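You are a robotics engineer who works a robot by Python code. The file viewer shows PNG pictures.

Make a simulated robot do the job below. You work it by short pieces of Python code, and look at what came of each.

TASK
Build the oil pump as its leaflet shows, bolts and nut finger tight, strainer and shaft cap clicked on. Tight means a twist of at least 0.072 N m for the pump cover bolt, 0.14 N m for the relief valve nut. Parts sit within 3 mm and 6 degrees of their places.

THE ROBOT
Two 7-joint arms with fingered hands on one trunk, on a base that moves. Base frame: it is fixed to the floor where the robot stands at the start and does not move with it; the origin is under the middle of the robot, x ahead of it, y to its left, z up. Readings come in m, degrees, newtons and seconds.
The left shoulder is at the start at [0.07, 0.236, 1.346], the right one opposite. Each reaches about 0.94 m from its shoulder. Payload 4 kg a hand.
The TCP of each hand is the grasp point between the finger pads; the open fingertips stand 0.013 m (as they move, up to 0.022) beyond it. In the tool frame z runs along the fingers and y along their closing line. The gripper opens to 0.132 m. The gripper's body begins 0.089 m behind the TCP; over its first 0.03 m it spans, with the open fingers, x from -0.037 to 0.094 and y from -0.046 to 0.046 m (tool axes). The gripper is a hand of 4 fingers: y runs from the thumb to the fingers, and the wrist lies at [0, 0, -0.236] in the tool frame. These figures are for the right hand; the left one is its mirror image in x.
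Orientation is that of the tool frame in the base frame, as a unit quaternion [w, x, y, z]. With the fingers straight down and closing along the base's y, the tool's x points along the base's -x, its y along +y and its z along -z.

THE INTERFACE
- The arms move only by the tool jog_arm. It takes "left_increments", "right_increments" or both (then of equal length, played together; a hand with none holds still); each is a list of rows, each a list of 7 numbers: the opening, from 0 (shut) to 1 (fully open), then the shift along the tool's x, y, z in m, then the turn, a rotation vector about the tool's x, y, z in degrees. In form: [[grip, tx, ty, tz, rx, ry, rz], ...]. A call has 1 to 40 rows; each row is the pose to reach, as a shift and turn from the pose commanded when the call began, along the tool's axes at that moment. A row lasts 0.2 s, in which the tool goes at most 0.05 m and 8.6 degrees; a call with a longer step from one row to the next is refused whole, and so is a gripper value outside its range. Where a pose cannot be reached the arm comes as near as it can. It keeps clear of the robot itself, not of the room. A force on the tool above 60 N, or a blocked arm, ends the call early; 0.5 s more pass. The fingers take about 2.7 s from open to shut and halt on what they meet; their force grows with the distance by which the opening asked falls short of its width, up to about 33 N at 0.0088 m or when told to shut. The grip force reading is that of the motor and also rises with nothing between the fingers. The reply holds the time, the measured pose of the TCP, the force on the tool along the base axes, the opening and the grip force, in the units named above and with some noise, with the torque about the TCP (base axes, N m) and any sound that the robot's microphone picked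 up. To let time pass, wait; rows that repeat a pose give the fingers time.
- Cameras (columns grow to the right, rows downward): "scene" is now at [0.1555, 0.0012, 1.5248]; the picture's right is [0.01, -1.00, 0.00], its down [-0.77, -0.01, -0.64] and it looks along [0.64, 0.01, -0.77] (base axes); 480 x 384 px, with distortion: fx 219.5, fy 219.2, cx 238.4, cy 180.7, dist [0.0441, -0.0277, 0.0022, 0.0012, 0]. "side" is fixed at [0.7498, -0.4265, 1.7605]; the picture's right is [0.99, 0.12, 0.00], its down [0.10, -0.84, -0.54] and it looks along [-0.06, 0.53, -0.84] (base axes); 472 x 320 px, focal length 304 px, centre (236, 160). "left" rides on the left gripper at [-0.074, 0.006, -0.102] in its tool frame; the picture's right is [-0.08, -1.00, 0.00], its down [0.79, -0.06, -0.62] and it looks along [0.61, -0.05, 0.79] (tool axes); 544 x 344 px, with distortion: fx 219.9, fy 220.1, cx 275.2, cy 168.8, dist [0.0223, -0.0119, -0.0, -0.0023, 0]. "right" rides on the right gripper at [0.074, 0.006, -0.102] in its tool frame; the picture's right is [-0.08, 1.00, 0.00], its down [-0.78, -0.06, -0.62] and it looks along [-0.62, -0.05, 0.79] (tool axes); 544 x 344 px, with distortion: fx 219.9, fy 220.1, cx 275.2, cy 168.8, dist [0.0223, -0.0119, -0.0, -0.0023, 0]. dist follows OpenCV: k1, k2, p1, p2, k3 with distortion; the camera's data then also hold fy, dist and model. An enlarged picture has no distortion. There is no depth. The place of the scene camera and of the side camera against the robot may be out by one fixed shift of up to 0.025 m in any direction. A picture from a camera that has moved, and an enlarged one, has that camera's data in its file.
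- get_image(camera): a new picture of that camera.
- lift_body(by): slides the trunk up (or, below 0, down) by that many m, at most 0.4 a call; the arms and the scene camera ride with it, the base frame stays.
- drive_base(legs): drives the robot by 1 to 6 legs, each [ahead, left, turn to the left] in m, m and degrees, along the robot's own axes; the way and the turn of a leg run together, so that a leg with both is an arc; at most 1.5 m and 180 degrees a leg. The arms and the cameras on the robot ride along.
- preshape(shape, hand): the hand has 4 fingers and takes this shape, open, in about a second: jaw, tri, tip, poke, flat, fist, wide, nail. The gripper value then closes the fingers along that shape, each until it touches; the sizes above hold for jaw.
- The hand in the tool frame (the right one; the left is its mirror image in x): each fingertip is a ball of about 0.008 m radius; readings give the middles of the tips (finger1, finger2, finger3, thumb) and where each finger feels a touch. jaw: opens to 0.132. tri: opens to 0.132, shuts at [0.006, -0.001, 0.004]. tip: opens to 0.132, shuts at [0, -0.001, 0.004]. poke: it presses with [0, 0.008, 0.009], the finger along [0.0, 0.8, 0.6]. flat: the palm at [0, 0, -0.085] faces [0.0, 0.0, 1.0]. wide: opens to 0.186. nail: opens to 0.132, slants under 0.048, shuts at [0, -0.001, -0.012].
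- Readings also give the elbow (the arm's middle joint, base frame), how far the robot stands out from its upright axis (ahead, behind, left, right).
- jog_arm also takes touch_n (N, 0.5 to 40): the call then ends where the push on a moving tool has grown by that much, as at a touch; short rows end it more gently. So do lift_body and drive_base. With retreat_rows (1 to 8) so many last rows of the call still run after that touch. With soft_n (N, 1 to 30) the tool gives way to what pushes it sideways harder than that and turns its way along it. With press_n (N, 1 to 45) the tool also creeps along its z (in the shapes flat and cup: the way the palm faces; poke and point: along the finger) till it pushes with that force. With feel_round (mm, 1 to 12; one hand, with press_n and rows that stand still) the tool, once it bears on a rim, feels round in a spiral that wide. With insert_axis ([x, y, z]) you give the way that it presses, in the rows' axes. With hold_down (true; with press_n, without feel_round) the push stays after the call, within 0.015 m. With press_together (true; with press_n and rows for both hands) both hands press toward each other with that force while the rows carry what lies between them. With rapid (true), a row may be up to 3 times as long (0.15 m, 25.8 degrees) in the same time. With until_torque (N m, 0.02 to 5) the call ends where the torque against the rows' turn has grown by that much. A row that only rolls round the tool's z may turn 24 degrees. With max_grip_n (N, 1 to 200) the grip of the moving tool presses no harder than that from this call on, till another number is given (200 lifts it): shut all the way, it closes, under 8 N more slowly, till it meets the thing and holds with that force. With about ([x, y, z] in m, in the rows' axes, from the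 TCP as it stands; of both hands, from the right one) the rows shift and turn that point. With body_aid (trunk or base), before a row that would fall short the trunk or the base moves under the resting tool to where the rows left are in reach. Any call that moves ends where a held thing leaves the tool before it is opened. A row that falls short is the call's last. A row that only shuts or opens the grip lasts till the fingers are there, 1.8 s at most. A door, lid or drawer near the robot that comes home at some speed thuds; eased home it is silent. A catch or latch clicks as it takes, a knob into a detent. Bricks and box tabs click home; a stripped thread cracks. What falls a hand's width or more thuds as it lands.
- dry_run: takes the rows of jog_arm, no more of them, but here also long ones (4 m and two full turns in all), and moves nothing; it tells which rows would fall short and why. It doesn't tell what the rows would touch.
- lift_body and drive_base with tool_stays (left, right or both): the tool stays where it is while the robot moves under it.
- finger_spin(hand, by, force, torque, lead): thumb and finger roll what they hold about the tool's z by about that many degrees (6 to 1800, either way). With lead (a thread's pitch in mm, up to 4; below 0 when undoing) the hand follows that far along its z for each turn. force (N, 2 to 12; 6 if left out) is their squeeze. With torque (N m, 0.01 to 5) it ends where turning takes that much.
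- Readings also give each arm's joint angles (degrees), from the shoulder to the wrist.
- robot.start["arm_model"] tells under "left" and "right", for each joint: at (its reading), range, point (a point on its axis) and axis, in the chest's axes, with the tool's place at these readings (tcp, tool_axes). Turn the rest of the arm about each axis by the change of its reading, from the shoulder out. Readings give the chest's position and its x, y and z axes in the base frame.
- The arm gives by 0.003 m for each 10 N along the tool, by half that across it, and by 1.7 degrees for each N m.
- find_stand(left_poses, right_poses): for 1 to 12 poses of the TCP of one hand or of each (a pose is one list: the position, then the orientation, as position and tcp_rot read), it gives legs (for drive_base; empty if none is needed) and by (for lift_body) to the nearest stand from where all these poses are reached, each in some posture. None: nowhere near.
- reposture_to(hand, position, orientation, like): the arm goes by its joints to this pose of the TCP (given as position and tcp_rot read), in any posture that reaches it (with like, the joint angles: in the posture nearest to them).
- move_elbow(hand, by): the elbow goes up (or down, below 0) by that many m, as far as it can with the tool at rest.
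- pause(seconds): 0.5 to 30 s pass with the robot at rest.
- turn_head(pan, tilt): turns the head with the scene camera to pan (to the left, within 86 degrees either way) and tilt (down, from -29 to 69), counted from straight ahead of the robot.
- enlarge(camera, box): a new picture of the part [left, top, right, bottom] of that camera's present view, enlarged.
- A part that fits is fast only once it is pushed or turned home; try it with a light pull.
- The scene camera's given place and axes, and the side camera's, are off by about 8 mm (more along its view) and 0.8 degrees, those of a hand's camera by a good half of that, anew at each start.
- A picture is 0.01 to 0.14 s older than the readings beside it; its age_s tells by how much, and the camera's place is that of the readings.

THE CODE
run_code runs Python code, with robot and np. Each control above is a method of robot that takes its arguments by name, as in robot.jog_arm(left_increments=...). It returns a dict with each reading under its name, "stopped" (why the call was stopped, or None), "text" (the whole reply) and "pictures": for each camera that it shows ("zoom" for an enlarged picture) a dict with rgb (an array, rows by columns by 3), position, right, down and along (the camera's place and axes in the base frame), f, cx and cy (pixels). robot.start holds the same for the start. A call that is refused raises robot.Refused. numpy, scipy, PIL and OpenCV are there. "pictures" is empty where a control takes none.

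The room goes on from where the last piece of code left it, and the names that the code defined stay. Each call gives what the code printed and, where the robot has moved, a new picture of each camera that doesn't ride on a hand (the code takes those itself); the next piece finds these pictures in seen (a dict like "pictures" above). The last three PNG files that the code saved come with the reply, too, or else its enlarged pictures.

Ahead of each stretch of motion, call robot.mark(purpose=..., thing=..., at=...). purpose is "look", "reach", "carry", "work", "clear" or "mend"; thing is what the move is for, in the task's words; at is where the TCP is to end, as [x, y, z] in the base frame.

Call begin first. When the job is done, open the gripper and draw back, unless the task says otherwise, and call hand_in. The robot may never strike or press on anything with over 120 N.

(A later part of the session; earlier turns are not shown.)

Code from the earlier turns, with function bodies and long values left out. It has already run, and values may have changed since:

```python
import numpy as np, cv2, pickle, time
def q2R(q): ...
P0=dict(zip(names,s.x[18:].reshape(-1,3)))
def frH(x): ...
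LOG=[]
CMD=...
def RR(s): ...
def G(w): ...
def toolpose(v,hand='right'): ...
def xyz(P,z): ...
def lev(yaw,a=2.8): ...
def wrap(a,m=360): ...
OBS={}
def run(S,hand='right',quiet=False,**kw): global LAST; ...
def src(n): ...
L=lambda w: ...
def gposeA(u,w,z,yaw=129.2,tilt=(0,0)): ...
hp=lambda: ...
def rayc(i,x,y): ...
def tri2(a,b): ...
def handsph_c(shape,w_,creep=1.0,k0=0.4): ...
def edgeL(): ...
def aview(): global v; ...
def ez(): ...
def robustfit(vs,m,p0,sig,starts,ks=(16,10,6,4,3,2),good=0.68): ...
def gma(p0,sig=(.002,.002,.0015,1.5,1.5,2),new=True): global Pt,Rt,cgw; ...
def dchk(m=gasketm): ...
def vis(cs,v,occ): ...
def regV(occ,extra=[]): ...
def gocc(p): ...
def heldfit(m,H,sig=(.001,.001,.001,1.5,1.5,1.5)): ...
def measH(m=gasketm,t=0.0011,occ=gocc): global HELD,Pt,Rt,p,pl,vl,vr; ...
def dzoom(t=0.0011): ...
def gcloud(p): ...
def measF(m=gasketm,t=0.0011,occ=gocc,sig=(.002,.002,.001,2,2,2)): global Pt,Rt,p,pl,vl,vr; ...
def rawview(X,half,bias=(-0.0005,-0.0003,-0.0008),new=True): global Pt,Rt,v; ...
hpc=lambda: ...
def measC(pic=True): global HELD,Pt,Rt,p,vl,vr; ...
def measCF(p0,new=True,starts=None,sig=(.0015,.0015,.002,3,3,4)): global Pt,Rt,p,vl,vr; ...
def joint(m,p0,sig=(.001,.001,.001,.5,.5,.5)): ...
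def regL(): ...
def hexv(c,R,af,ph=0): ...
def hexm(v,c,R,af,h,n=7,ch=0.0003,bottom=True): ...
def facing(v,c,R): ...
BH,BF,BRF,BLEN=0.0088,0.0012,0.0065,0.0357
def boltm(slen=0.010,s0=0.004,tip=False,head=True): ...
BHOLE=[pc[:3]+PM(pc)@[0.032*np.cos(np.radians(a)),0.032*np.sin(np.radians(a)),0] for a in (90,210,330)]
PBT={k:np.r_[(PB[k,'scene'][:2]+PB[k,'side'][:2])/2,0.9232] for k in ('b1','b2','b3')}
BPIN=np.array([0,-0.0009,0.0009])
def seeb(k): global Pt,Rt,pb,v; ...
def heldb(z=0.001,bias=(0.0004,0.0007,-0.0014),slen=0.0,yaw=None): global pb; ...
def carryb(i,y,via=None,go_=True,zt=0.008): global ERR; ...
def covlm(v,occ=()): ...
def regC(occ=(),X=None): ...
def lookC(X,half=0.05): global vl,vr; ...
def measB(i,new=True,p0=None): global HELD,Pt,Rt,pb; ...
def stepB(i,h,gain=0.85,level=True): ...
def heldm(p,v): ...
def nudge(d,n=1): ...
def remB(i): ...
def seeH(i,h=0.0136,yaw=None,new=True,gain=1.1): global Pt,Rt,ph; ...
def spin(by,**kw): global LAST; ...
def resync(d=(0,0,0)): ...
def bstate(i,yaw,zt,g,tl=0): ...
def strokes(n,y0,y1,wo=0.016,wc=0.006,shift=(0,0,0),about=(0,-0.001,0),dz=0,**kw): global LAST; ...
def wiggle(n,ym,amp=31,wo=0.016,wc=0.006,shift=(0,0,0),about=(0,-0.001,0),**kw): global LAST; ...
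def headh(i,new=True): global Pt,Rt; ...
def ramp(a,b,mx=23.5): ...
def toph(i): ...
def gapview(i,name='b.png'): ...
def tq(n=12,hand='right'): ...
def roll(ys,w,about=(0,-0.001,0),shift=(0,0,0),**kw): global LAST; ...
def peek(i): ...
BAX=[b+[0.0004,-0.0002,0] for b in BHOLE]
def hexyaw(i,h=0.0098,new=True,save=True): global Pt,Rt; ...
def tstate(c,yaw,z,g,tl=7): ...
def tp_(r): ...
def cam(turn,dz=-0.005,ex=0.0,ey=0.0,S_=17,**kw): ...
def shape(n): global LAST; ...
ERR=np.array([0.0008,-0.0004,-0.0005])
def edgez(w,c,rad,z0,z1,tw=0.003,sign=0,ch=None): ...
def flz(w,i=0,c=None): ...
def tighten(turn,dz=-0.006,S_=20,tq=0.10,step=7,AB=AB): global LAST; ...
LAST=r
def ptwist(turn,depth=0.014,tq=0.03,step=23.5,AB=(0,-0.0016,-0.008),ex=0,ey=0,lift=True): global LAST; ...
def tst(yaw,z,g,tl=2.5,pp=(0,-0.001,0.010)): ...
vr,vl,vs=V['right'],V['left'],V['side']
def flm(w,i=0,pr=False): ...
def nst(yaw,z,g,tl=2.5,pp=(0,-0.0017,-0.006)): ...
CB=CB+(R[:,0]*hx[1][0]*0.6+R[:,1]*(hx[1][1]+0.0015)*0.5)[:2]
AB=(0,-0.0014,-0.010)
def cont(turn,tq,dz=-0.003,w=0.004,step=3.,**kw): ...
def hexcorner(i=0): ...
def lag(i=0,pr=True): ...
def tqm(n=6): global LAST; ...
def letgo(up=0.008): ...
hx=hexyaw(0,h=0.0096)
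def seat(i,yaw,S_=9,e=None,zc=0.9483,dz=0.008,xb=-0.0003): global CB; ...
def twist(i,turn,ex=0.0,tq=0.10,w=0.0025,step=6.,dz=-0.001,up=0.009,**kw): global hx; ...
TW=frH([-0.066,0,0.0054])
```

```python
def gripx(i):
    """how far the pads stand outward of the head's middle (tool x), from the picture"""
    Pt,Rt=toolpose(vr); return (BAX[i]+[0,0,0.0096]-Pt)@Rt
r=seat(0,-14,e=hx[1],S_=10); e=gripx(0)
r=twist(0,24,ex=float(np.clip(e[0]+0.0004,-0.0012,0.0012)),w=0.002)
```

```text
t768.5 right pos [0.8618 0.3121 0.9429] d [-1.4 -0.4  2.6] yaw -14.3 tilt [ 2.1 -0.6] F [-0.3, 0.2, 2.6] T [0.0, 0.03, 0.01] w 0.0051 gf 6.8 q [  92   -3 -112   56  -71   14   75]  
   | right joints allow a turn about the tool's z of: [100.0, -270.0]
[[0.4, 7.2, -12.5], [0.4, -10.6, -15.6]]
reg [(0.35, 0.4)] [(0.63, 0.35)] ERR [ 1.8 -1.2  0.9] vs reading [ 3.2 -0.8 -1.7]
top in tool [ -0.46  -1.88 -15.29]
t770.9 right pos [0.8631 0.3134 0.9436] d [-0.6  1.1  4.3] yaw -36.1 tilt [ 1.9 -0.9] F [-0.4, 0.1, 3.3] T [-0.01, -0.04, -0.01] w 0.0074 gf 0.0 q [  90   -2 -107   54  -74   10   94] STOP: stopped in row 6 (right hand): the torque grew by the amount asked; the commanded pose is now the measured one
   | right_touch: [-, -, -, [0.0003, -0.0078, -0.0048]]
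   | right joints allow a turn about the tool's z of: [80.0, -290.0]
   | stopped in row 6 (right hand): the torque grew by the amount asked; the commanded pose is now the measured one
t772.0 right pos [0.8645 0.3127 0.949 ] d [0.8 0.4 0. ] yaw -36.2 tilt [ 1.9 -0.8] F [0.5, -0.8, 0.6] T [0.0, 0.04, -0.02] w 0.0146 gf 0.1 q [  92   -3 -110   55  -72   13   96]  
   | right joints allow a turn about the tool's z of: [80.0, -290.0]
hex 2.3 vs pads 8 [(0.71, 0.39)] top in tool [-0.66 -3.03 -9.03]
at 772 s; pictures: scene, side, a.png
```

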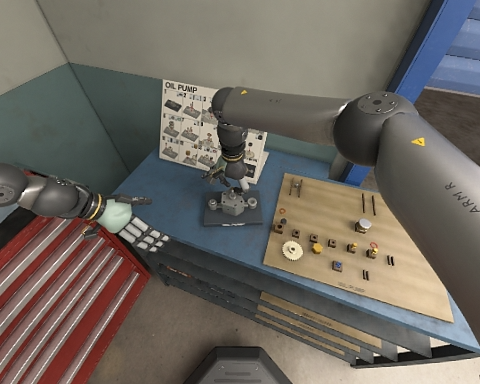

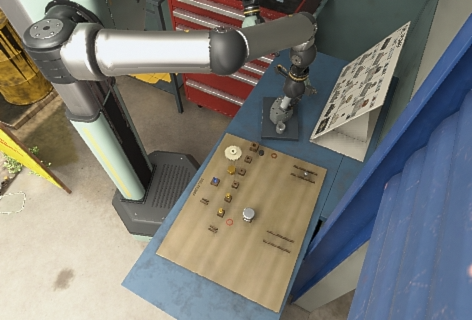

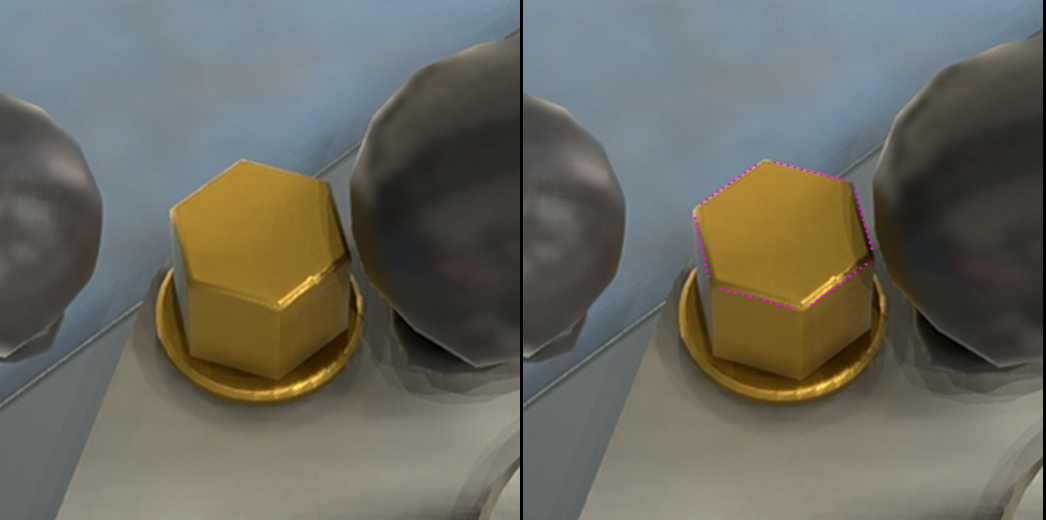

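```python
def nst(yaw,z,g,tl=3.5,pp=(0,-0.0017,-0.006)):
    t=lev(yaw,tl); P=xyz(CB,0)-RR(dict(yaw=yaw,tilt=t))@np.array(pp); P[2]=z; return dict(P=P,yaw=yaw,tilt=t,g=G(g))
r=seat(0,31,e=hx[1],S_=10); e=gripx(0)
r=twist(0,28,ex=float(np.clip(e[0]+0.0004,-0.0012,0.0012)),w=0.002,tq=0.10,step=4.5)
```

```text
t776.5 right pos [0.8593 0.31   0.9416] d [-1.9 -1.5  1.3] yaw 30.6 tilt [2.6 1.5] F [-0.8, -0.1, 6.2] T [0.02, 0.01, 0.0] w 0.0051 gf 4.9 q [  98   -5 -124   58  -61   27   37]  
   | right_touch: [-, [-0.0001, 0.0033, -0.0112], -, [0.0, -0.0076, -0.0111]]
   | right joints allow a turn about the tool's z of: [150.0, -230.0]
[[0.3, 7.4, -12.8], [0.3, -10.4, -14.3]]
reg [(0.28, 0.49)] [(0.42, 0.39)] ERR [ 1.6 -1.2  0.7] vs reading [ 3.6  0.4 -0.6]
top in tool [ -0.85  -1.49 -15.47]
t779.7 right pos [0.8581 0.3139 0.9436] d [-4.1  1.9  4.3] yaw 4.4 tilt [2.  1.2] F [-2.0, -0.8, 6.1] T [-0.01, -0.01, -0.02] w 0.0121 gf 0.2 q [  95   -4 -118   56  -67   21   59] STOP: stopped in row 9 (right hand): the torque grew by the amount asked; the commanded pose is now the measured one
   | right_touch: [-, [0.0003, 0.0078, -0.0049], -, [0.0005, -0.0118, -0.0059]]
   | right joints allow a turn about the tool's z of: [130.0, -250.0]
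   | stopped in row 9 (right hand): the torque grew by the amount asked; the commanded pose is now the measured one
t780.7 right pos [0.8583 0.3134 0.9475] d [-3.9  1.4 -1.5] yaw 4.4 tilt [2.1 1.3] F [-0.2, -0.6, 0.9] T [-0.01, 0.02, 0.02] w 0.0154 gf 0.0 q [  95   -4 -117   56  -68   21   59]  
   | right joints allow a turn about the tool's z of: [120.0, -250.0]
hex 4.7 vs pads -30 [(0.58, 0.27)] top in tool [ -3.18  -3.2  -10.6 ]
at 782 s; pictures: scene, side, a.png
```

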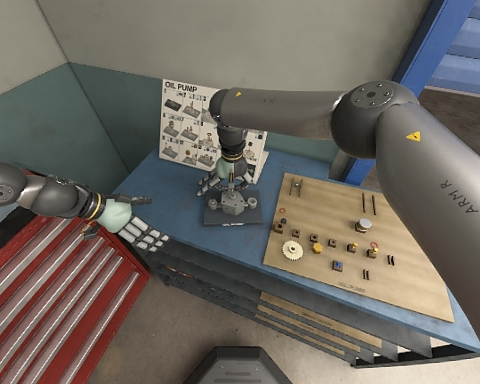

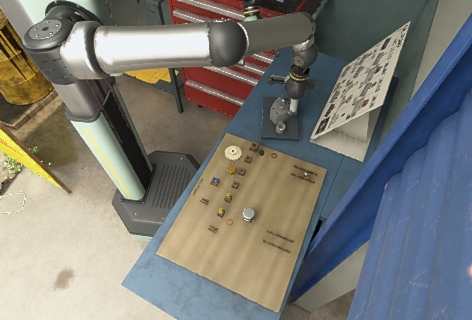

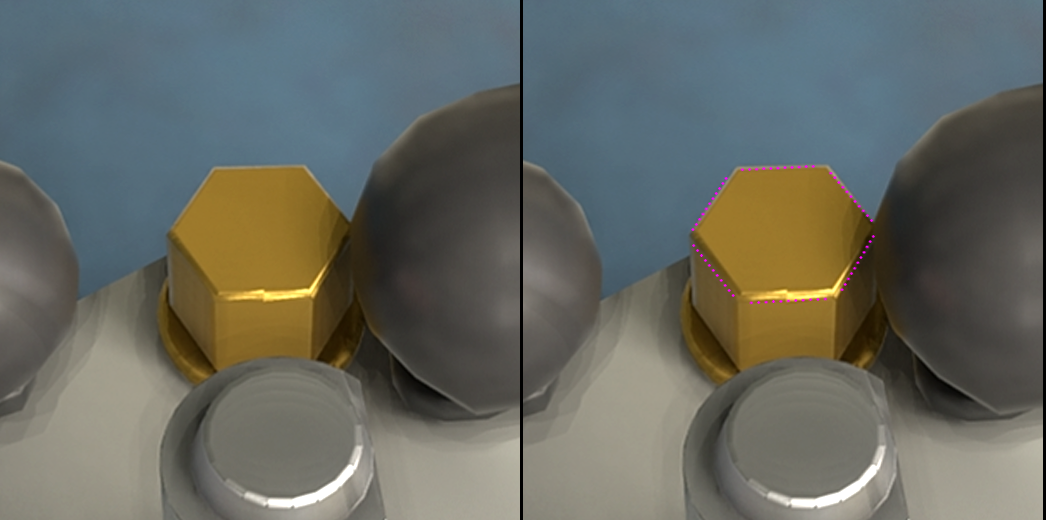

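```python
CMD['right']['P']=np.array(LAST['right_position'])-[-0.0015,-0.0008,0.0]
def cycle(i,th,turn=16,lead=3,S_=11,tq=0.12):
    """one short tightening turn; th = yaw at which the pads are square to the flats"""
    h0=hx[0]; r=seat(i,th-lead,e=hx[1],S_=S_); e=gripx(i)
    r=twist(i,turn,ex=float(np.clip((e[0]+0.0002)*0.8,-0.0012,0.0012)),w=0.0015,tq=tq,step=5.5); print('advance %.1f'%wrap(h0-hx[0],60)); return r
hx=(hx[0],hx[1]/0.7*0.95)
r=cycle(0,34)
```

```text
t785.5 right pos [0.8631 0.31   0.9518] d [0. 0. 0.] yaw 31.0 tilt [2.1 1.3] F [-1.5, 0.5, 4.6] T [0.01, 0.03, -0.02] w 0.0049 gf 0.1 q [  98   -5 -123   57  -63   26   35] STOP: stopped in row 9 (right hand): the held thing left the tool; the commanded pose is now the measured one
   | right joints allow a turn about the tool's z of: [150.0, -230.0]
   | stopped in row 9 (right hand): the held thing left the tool; the commanded pose is now the measured one
[[-0.9, 9.3, -11.3], [0.0, -12.5, -12.6]]
reg [(0.31, 0.49)] [(0.54, 0.39)] ERR [ 2.4 -0.3 -0.8] vs reading [ 2.4 -0.3 -0.8]
top in tool [ 1.02 -0.13 -5.43]
t804.4 right pos [0.8628 0.3074 0.9498] d [ 0.2 -2.2 -1. ] yaw 14.8 tilt [2.1 1. ] F [0.0, -0.1, -0.1] T [-0.01, 0.03, -0.01] w 0.0152 gf 0.1 q [  96   -4 -119   56  -67   22   48]  
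   | right joints allow a turn about the tool's z of: [140.0, -240.0]
hex 13.1 vs pads 28 [(0.76, 0.29)] top in tool [0.64 1.15 0.35]
advance -8.3
at 805 s; pictures: scene, side, a.png
```

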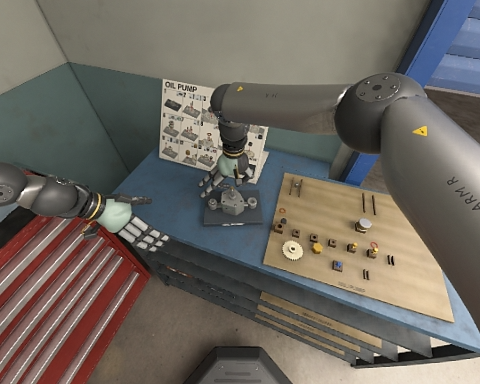

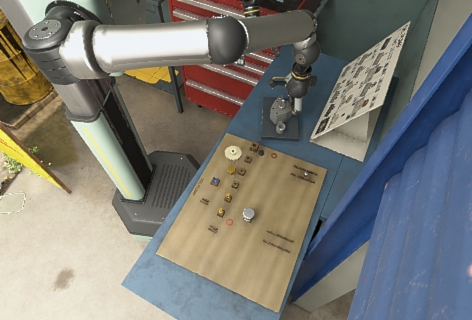

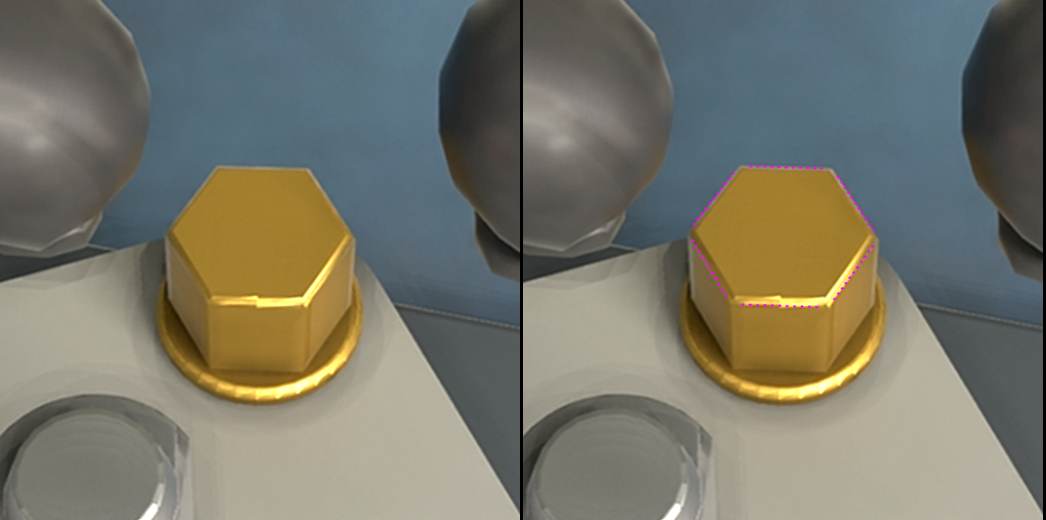

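```python
import inspect, time
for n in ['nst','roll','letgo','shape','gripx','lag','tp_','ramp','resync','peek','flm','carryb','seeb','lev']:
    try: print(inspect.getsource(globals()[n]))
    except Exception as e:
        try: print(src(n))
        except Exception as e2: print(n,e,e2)
```

```text
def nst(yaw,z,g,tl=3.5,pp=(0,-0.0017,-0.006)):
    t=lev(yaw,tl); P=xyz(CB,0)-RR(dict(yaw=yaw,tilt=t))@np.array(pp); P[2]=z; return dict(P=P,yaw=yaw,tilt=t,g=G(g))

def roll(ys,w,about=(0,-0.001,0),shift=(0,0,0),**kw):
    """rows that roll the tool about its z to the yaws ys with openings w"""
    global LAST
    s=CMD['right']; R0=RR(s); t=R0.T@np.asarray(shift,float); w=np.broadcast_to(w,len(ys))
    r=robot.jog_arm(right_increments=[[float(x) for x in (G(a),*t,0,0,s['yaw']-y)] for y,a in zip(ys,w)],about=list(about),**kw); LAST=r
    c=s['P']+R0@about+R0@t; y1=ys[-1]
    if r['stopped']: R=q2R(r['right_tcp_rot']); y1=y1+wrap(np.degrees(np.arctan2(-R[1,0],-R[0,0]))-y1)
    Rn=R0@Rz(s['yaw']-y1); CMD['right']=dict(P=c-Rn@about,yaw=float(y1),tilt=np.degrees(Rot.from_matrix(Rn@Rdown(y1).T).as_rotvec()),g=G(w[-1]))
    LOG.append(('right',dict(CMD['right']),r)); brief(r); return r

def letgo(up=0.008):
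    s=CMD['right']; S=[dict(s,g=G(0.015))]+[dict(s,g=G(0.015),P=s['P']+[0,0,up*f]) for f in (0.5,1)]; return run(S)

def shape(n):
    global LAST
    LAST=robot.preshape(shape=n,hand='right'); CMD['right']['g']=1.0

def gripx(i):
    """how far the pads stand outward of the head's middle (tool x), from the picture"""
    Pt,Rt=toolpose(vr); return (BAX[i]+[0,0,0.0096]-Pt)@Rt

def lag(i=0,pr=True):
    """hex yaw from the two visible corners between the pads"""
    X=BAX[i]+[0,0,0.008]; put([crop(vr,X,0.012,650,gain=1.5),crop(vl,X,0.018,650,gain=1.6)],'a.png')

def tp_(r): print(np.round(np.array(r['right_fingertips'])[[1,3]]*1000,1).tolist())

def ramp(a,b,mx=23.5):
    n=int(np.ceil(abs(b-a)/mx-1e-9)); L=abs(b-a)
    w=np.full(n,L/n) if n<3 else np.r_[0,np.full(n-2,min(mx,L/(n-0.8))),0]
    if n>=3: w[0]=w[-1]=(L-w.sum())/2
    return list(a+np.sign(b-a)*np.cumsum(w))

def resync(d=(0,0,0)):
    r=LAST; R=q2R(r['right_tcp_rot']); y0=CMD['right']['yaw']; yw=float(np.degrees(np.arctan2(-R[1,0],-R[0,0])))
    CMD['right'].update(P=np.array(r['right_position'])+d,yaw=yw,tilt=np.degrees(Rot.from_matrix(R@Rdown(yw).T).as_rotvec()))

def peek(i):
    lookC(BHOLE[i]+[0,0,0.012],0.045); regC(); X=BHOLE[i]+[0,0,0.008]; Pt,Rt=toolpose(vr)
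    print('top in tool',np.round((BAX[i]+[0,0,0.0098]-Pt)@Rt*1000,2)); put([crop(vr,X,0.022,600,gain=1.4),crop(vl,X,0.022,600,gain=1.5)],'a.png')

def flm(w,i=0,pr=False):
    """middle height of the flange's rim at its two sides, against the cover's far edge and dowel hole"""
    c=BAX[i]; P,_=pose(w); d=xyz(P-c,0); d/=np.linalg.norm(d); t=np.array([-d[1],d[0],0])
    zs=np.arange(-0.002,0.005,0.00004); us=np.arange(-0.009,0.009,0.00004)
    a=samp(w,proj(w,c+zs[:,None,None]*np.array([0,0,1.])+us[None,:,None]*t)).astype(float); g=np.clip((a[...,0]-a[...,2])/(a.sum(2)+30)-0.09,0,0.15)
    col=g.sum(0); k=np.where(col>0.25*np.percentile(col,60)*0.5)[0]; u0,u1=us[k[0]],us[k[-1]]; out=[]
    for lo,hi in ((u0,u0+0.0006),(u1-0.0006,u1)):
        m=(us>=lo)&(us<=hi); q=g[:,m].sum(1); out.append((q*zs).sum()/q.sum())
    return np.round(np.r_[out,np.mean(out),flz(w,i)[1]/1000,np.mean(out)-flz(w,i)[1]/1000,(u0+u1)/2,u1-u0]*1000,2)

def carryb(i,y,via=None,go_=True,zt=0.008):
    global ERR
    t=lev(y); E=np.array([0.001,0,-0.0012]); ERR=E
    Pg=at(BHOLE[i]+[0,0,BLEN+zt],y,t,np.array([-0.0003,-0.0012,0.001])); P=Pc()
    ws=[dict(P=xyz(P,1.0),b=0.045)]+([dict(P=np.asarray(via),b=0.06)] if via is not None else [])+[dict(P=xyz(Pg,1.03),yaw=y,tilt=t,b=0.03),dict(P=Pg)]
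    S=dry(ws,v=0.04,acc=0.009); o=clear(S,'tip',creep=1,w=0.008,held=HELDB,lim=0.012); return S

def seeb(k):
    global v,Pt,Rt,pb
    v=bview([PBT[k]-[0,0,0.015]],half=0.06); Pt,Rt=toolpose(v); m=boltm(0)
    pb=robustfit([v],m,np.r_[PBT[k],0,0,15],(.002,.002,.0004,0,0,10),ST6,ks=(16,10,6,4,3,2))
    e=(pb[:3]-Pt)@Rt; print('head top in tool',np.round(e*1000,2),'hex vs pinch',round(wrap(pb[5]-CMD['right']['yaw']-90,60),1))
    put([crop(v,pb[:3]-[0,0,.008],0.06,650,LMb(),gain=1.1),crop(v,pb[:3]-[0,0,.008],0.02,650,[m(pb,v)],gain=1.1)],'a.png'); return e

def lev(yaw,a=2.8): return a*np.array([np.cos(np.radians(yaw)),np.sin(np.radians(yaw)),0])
at 805 s; pictures: none, as the robot has not moved
```

```python
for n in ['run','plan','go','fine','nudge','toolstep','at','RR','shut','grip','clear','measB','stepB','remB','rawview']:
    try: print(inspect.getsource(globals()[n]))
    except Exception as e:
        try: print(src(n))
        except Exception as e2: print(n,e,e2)
```

```text
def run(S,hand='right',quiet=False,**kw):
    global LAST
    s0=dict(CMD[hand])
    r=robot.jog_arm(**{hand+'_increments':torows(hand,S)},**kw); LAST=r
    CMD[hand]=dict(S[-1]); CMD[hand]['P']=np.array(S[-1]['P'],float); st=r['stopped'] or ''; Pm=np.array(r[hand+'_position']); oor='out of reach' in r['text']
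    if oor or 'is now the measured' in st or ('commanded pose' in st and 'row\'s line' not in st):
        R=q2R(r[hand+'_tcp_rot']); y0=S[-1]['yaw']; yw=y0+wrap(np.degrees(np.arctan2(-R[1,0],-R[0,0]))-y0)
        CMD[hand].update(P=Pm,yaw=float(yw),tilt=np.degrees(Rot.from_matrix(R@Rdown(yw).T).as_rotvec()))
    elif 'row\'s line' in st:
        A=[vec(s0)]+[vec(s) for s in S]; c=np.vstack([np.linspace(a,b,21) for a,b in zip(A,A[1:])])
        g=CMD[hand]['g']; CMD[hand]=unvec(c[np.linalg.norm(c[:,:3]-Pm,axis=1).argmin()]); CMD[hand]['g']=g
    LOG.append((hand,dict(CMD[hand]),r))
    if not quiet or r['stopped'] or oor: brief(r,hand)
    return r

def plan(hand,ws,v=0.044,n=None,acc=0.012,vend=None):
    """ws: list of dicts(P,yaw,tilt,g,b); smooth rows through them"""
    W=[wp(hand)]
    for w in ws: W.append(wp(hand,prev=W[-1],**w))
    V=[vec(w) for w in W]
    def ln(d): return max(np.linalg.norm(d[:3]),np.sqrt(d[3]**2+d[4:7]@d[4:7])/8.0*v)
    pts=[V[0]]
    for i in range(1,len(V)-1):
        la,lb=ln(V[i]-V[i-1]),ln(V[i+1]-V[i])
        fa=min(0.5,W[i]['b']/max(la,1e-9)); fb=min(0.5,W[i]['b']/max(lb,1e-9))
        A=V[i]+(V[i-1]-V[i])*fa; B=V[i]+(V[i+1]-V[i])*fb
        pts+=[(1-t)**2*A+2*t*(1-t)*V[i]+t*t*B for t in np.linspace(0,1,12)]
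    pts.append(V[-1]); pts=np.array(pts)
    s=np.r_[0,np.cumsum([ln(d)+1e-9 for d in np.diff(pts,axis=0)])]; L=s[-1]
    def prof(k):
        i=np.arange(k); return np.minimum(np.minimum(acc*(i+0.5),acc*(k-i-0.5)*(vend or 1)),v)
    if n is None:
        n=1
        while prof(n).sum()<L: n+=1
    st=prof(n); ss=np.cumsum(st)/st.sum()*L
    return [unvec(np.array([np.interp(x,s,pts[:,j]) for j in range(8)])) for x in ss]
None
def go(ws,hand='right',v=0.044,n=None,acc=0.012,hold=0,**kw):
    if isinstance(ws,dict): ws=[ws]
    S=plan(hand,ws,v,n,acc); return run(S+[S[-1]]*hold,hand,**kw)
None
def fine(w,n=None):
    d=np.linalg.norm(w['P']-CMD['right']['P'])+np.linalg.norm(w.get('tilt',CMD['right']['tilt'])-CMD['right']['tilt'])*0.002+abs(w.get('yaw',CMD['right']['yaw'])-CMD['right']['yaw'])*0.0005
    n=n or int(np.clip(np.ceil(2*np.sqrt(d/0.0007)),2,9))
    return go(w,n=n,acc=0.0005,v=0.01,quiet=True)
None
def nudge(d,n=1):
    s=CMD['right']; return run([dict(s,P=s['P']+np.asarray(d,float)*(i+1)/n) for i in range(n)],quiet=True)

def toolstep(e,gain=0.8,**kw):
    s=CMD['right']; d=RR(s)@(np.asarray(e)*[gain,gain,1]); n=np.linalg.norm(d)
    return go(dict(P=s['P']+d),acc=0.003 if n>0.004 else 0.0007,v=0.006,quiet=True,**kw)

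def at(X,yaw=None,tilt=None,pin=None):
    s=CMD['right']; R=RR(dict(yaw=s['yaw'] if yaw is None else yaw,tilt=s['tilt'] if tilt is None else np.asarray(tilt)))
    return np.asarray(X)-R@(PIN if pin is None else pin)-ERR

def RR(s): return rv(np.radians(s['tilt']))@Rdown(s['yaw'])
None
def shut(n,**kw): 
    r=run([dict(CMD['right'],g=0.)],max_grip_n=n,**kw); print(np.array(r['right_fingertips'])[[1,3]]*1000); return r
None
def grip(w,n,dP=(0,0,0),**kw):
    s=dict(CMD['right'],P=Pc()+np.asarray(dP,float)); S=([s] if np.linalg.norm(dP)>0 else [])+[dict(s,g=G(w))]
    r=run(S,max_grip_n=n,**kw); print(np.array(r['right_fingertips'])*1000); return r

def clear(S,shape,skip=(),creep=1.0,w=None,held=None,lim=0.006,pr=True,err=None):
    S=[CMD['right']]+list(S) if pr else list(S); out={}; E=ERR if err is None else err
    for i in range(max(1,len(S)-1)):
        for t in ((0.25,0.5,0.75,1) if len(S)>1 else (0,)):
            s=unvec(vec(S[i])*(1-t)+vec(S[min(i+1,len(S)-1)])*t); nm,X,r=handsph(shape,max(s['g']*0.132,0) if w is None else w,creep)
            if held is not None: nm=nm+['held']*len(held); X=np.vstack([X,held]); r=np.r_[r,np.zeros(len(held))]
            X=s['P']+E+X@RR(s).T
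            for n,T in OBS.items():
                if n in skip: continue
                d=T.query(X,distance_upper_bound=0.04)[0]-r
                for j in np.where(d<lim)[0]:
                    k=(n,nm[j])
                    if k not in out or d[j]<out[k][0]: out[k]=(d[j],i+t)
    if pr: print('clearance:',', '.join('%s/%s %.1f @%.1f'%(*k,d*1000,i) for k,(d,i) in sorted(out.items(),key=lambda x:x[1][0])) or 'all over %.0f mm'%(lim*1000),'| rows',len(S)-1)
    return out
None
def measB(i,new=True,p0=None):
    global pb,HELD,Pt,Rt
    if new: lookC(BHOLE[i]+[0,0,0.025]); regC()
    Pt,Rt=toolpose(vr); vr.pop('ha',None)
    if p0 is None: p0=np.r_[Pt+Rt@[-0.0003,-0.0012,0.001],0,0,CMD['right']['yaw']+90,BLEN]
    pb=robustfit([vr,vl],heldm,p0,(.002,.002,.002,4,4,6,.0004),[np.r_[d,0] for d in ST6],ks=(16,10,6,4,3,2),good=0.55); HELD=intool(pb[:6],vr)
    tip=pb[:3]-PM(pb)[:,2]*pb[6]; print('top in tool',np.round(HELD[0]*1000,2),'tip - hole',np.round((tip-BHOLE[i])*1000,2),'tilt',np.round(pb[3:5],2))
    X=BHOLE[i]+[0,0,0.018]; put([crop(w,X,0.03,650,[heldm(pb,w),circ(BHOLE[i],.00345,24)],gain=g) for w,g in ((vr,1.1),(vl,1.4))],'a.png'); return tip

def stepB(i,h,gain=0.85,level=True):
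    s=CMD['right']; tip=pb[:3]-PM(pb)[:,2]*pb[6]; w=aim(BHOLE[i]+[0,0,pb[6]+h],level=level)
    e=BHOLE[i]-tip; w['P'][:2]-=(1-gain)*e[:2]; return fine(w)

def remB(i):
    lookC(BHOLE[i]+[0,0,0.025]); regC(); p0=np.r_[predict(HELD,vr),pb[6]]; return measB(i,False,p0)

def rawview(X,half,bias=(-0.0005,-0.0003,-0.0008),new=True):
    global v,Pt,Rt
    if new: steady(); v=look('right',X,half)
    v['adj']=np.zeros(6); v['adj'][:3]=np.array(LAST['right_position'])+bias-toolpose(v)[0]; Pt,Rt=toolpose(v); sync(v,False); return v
at 805 s; pictures: none, as the robot has not moved
```

```python
TL=2.7
def nst(yaw,z,g,tl=None,pp=(0,-0.0017,-0.006)):
    t=lev(yaw,TL if tl is None else tl); P=xyz(CB,0)-RR(dict(yaw=yaw,tilt=t))@np.array(pp); P[2]=z; return dict(P=P,yaw=yaw,tilt=t,g=G(g))
robot.mark(purpose='work',thing='pump cover bolt 1',at=[0.863,0.309,0.941])
r=seat(0,-16.5,S_=9,e=hx[1]); print(r['stopped'],CB)
```

```text
t809.0 right pos [0.861  0.3107 0.9413] d [-1.7 -0.3  1. ] yaw -16.7 tilt [ 2.6 -1. ] F [0.6, 0.1, 7.0] T [0.0, 0.02, 0.01] w 0.0055 gf 8.4 q [  91   -2 -110   56  -71   13   77]  
   | right joints allow a turn about the tool's z of: [100.0, -270.0]
[[-0.7, 7.2, -14.4], [0.3, -9.7, -15.6]]
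reg [(0.15, 0.58)] [(0.65, 0.38)] ERR [0.8 0.  1. ] vs reading [ 2.5  0.4 -0. ]
top in tool [ -1.9   -1.1  -15.16]
None [0.8621 0.3091]
at 809 s; pictures: scene, side, a.png
```

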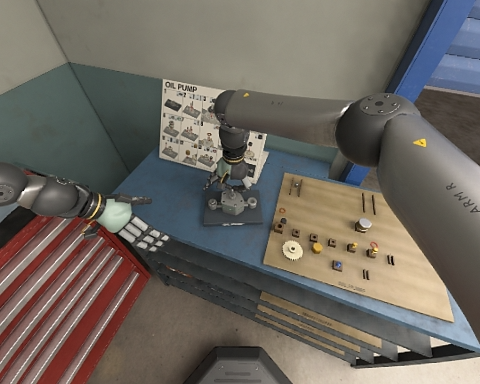

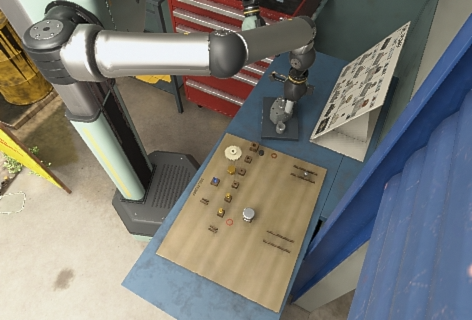

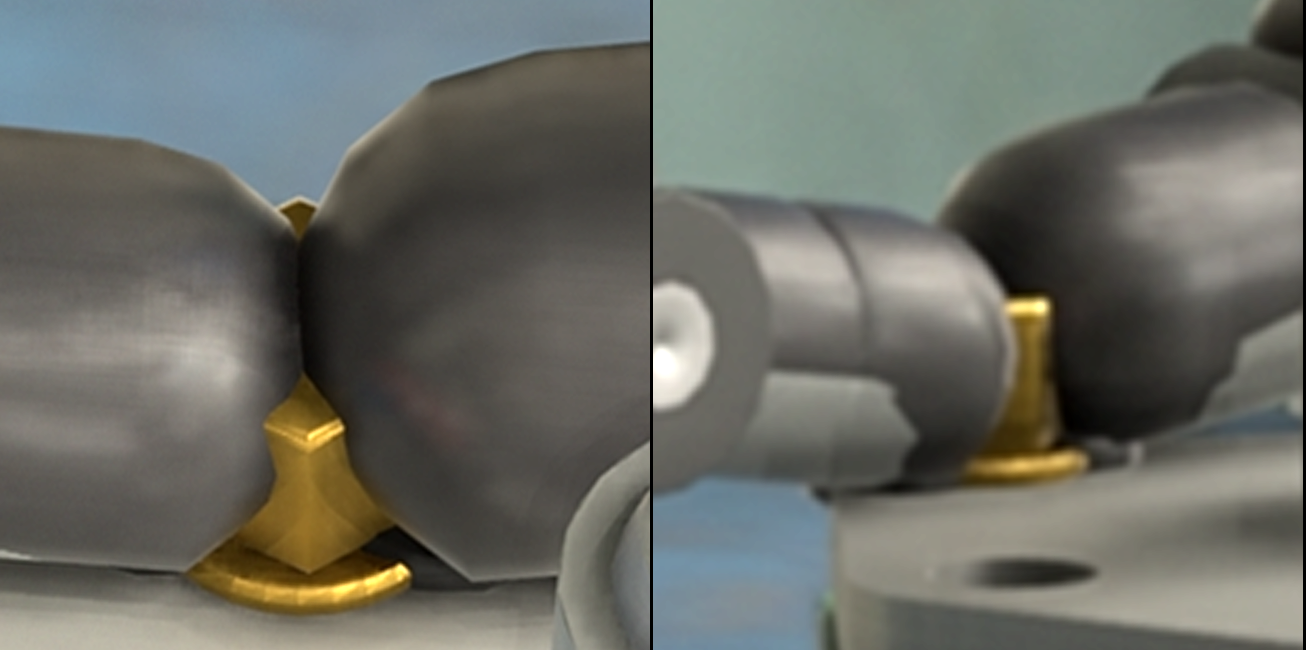

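```python
h0=hx[0]; r=twist(0,22,ex=-0.0008,w=0.002,tq=0.10,step=5.5); print('advance %.1f'%wrap(h0-hx[0],60)); print(r['text'][:600])
```

```text
t810.4 right pos [0.8639 0.3105 0.9423] d [ 0.2 -0.2  3. ] yaw -27.9 tilt [ 2.3 -0.7] F [-0.5, 0.1, 2.6] T [-0.01, 0.1, 0.06] w 0.0046 gf 9.1 q [  90   -2 -108   54  -73   11   86] STOP: stopped in row 4 (right hand): the torque grew by the amount asked; the commanded pose is now the measured one
   | right_touch: [-, [-0.0002, 0.0045, -0.0137], -, [0.0006, -0.0066, -0.0111]]
   | right joints allow a turn about the tool's z of: [90.0, -290.0]
   | stopped in row 4 (right hand): the torque grew by the amount asked; the commanded pose is now the measured one
t812.1 right pos [0.8631 0.3118 0.9478] d [-0.6  1.1 -1.2] yaw -28.0 tilt [ 2.5 -0.9] F [0.1, 1.1, 0.1] T [0.05, 0.0, 0.03] w 0.0144 gf 0.1 q [  92   -2 -109   56  -72   13   88]  
   | right joints allow a turn about the tool's z of: [90.0, -290.0]
hex 12.0 vs pads 10 [(0.64, 0.38)] top in tool [  1.07  -1.6  -10.17]
advance 1.1
time_s: 810.4
left_position: [0.7286, 0.5247, 0.9759]
left_tcp_rot: [0.16, 0.812, -0.5, 0.255]
left_ft_force: [-0.2, -0.3, 1.2]
left_ft_torque: [-0.01, -0.01, 0.02]
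left_grip_width: 0.1317
left_grip_force: 0.1
left_shape: jaw
left_fingertips: [[-0.0229, 0.0741, 0.0054], [0.0, 0.0736, 0.005], [0.0226, 0.0739, 0.0047], [-0.0007, -0.076, 0.0046]]
left_joint angles: [97.3, 74.4, -117.0, 120.3, -38.7, 4.0, -20.6]
left_elbow: [0.4345, 0.8518, 1.3253]
right_position: [0.8639, 0.3105, 0.9423]
right_tcp_rot: [0.001, 0.241, 0.97, 0.021]
right_ft_force: [-0.5, 0.1, 2.6]
right_ft_torque: [-0.01, 0.1, 0.06
at 812 s; pictures: scene, side, a.png
```

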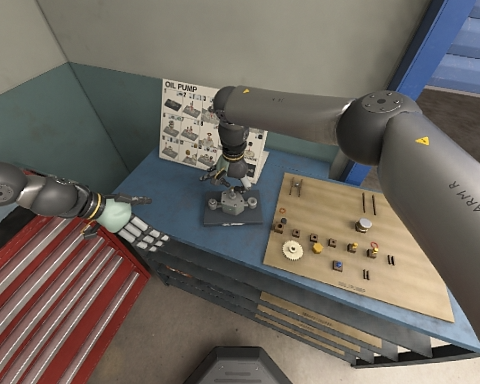

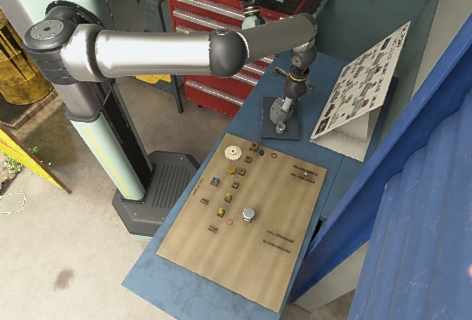

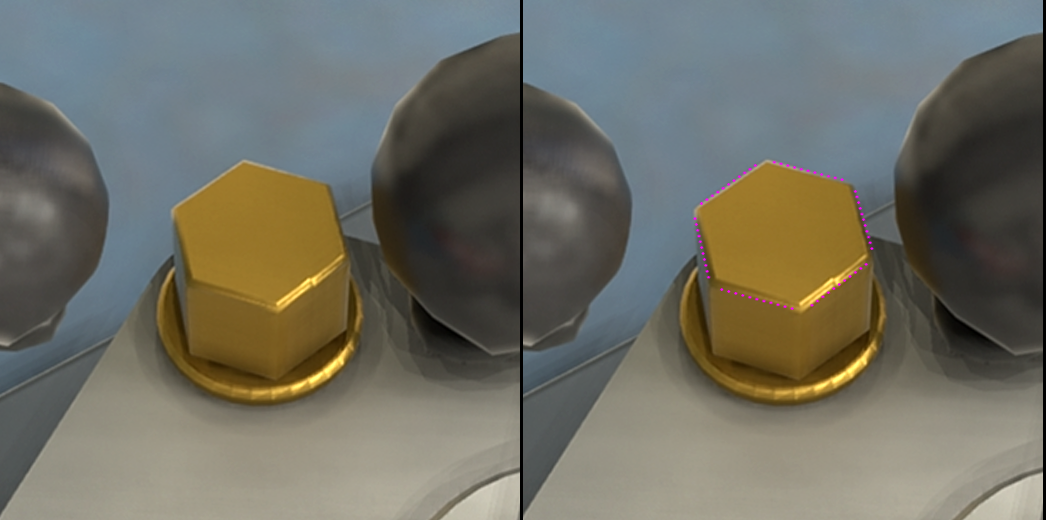

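```python
e=hx[1]; s=CMD['right']; R=RR(s); CB=(s['P']+R@np.array([0,-0.0017,-0.006]))[:2]+(R[:,0]*(e[0]+0.0003)*0.7+R[:,1]*(e[1]+0.0015)*0.6)[:2]
y0=s['yaw']; S=[nst(y0+(-17.5-y0)*f,0.9490-0.0007*f,0.015) for f in (0.25,0.5,0.75,1)]
r=run(S,until_torque=0.025); print(r['stopped'],CB)
```

```text
t813.1 right pos [0.8626 0.3114 0.9468] d [ 0.   0.2 -1.5] yaw -17.7 tilt [ 2.3 -0.7] F [0.1, 0.2, 0.1] T [-0.02, -0.03, -0.01] w 0.0144 gf 0.0 q [  92   -2 -111   57  -71   14   78]  
   | right joints allow a turn about the tool's z of: [100.0, -280.0]
None [0.862  0.3093]
at 813 s; pictures: scene, side
```

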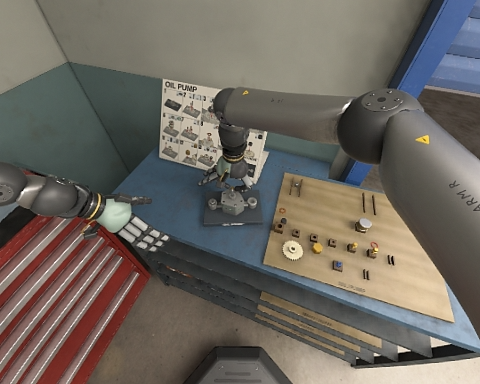

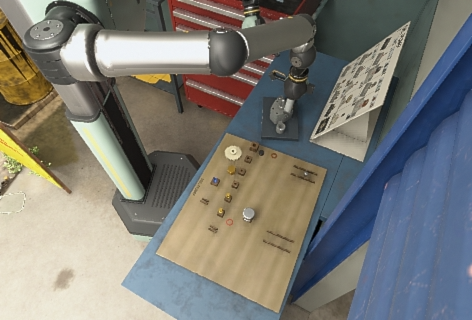

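```python
def seat2(i,yaw,S_=9,zc=0.9483,dz=0.008):
    y0=CMD['right']['yaw']; n=int(np.ceil(abs(yaw-y0)/8.3)); z0=CMD['right']['P'][2]
    S=[nst(y0+(yaw-y0)*f,z0+(zc-z0)*f,0.015) for f in np.linspace(0,1,n+1)[1:]] if n and abs(yaw-y0)>0.2 else []
    S+=[nst(yaw,z,g) for z,g in ((zc,0.008),(zc-0.0003,0.004),(zc-0.001,0.004),(zc-dz*0.45,0.004),(zc-dz*0.8,0.004),(zc-dz,0.004),(zc-dz,0.004))]
    r=run(S,max_grip_n=S_); tp_(r); lookC(BHOLE[i]+[0,0,0.012],0.045); regC(); lag(i); Pt,Rt=toolpose(vr); print('top in tool',np.round((BAX[i]+[0,0,0.0096]-Pt)@Rt*1000,2),r['right_touch']); return r
r=seat2(0,-17.5,S_=9.5)
```

```text
t816.0 right pos [0.8636 0.3118 0.9437] d [1.  0.6 3.4] yaw -17.8 tilt [ 2.4 -1. ] F [-0.9, -2.0, 7.6] T [0.04, 0.0, -0.04] w 0.0052 gf 5.4 q [  92   -2 -111   56  -71   14   78]  
   | right_touch: [-, [0.0007, 0.0044, -0.0105], -, [-0.0005, -0.0053, -0.0119]]
   | right joints allow a turn about the tool's z of: [100.0, -280.0]
[[-0.2, 8.4, -12.9], [0.1, -10.6, -15.0]]
reg [(0.3, 0.45)] [(0.62, 0.33)] ERR [ 2.8 -1.1  1.2] vs reading [ 1.8 -1.7 -2.2]
top in tool [  0.15  -0.72 -14.91] [None, [0.0007, 0.0044, -0.0105], None, [-0.0005, -0.0053, -0.0119]]
at 816 s; pictures: scene, side, a.png
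```

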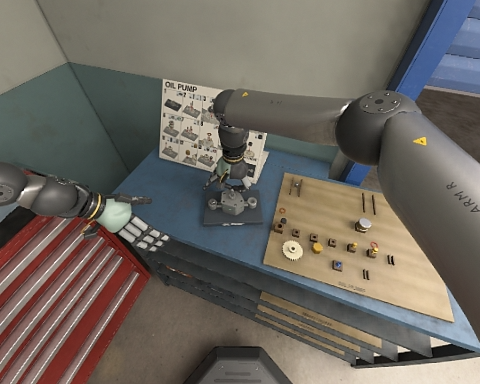

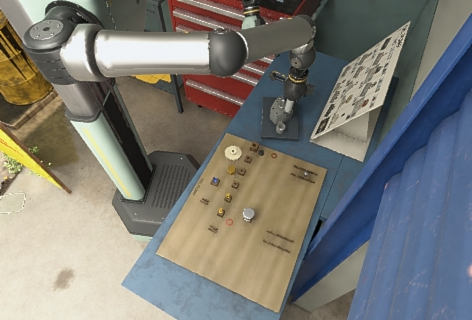

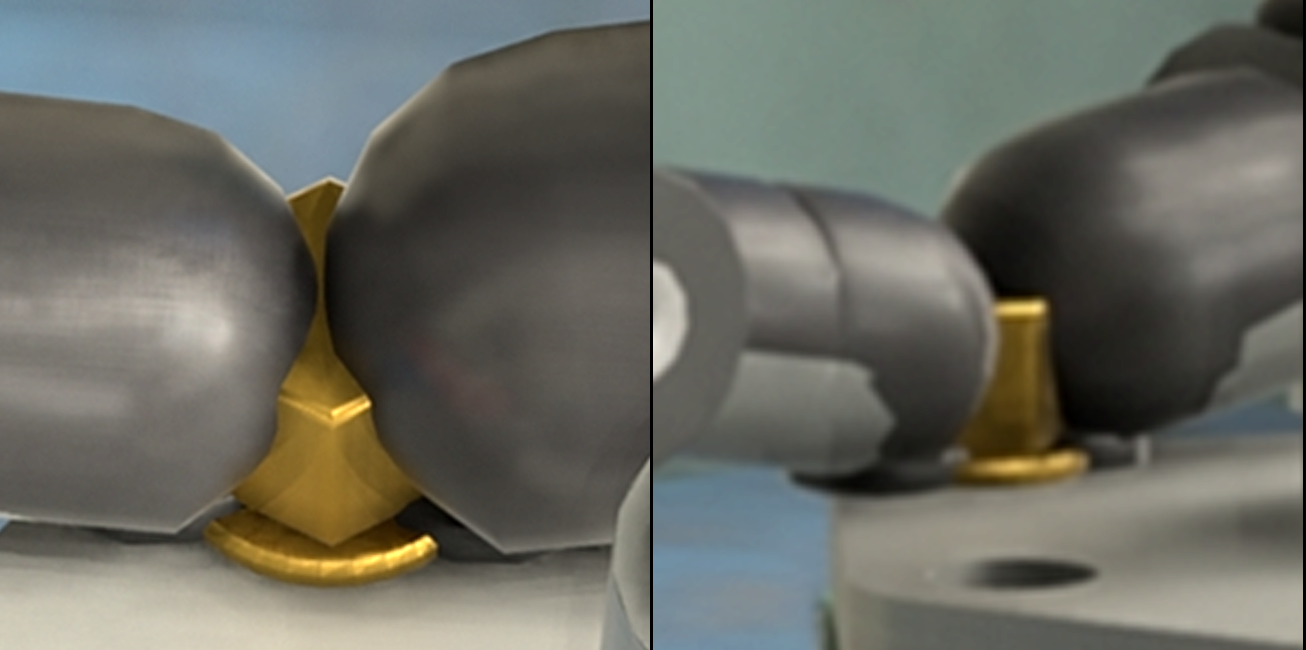

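```python
h0=hx[0]; r=twist(0,20,ex=0.0,w=0.001,tq=0.15,step=4.8,max_grip_n=10); print('advance %.1f'%wrap(h0-hx[0],60))
```

```text
t817.7 right pos [0.8633 0.3123 0.9426] d [0.4 1.2 3.3] yaw -31.8 tilt [ 2.1 -1.3] F [-0.1, 0.2, 3.2] T [-0.04, -0.04, 0.09] w 0.0032 gf 10.1 q [  90   -2 -108   55  -73   10   91] STOP: stopped in row 6 (right hand): the torque grew by the amount asked; the commanded pose is now the measured one
   | right_touch: [-, [0.0006, 0.0022, -0.0133], -, [0.0007, -0.0069, -0.0127]]
   | right joints allow a turn about the tool's z of: [90.0, -290.0]
   | stopped in row 6 (right hand): the torque grew by the amount asked; the commanded pose is now the measured one
t819.4 right pos [0.8635 0.3121 0.9477] d [ 0.6  1.  -1.3] yaw -32.0 tilt [ 2.3 -1.2] F [-0.5, 0.7, 0.3] T [-0.02, 0.0, -0.02] w 0.0138 gf 0.1 q [  91   -2 -109   56  -72   12   92]  
   | right joints allow a turn about the tool's z of: [90.0, -290.0]
hex 7.3 vs pads 9 [(0.71, 0.37)] top in tool [  0.12  -2.27 -10.32]
advance 4.6
at 819 s; pictures: scene, side, a.png
```

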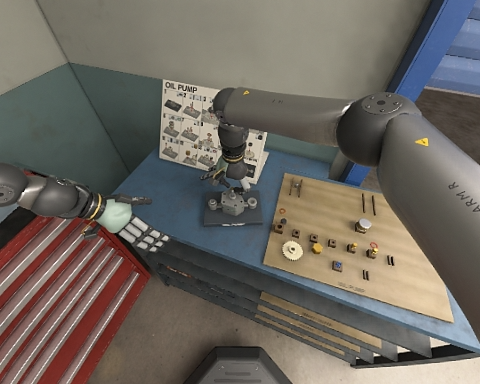

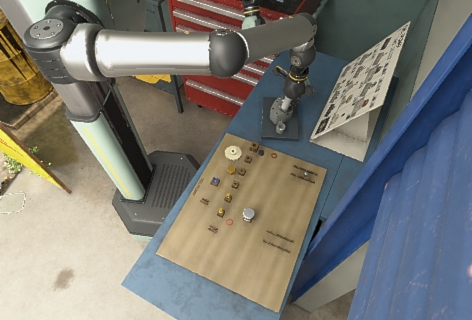

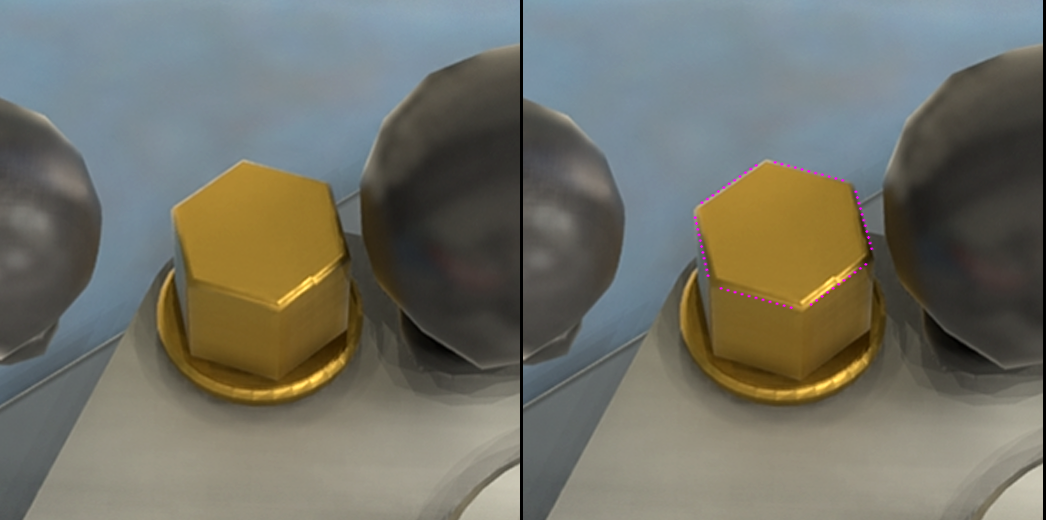

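```python
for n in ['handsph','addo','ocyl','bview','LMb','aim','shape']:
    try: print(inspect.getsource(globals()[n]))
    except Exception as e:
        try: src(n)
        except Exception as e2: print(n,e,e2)
print(list(OBS.keys()),PBT,BPIN,BLEN,ERR,list(P0.keys()))
```

```text
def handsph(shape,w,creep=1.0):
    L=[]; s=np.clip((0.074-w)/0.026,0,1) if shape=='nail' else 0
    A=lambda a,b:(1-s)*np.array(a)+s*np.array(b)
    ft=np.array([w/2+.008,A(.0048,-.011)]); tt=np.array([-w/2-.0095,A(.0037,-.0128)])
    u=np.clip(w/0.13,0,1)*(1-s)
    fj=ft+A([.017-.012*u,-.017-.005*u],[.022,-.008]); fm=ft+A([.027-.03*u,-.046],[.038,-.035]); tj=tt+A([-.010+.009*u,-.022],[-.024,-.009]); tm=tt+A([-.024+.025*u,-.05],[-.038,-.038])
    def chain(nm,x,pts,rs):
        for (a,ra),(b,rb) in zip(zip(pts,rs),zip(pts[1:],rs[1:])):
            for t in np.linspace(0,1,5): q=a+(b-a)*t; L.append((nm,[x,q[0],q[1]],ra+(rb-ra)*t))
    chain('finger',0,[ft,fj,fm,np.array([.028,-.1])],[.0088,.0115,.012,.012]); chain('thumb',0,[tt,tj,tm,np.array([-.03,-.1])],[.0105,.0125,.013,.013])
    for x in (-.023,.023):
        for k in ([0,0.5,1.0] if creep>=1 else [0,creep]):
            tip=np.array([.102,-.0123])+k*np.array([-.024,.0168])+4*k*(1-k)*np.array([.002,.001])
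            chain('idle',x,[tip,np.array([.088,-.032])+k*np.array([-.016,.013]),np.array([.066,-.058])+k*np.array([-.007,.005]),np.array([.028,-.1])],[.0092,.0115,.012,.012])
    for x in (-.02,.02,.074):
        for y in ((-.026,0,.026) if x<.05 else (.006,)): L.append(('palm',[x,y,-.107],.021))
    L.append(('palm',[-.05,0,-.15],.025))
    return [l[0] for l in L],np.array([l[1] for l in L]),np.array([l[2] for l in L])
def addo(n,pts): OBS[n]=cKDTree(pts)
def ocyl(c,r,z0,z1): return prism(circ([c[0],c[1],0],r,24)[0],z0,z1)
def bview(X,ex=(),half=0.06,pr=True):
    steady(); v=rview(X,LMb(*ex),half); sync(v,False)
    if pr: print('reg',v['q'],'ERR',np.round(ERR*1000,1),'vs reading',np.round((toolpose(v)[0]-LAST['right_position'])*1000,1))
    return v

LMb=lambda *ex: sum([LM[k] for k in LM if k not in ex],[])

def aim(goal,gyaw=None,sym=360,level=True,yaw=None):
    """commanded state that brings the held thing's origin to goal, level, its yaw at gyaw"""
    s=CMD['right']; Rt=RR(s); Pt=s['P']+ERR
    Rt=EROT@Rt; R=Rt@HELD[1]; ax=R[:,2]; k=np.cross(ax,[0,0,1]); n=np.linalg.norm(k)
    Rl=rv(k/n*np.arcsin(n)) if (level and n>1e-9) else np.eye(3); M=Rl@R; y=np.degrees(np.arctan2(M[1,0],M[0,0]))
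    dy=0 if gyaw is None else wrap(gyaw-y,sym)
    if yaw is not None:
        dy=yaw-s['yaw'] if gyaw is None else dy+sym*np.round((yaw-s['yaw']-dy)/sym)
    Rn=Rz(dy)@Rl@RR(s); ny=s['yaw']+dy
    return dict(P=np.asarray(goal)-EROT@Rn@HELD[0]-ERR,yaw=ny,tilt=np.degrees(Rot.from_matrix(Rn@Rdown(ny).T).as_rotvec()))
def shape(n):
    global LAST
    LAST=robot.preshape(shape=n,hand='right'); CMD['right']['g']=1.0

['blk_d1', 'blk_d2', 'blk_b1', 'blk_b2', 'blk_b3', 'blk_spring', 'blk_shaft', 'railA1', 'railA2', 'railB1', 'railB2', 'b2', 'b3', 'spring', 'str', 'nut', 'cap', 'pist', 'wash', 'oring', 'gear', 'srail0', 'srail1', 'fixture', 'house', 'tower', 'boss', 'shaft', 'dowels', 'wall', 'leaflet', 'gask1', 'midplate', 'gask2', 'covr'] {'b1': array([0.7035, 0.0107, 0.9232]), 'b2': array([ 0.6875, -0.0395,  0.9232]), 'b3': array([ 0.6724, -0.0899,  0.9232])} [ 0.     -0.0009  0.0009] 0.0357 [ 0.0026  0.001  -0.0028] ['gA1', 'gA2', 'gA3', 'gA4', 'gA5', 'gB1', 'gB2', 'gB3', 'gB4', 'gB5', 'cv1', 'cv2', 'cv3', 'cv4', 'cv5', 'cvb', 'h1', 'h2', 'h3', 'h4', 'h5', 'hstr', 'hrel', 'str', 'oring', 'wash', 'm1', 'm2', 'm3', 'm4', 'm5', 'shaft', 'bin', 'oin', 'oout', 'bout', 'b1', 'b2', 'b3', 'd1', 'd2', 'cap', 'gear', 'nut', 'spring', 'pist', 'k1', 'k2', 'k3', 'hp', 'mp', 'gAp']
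at 819 s; pictures: none, as the robot has not moved
```

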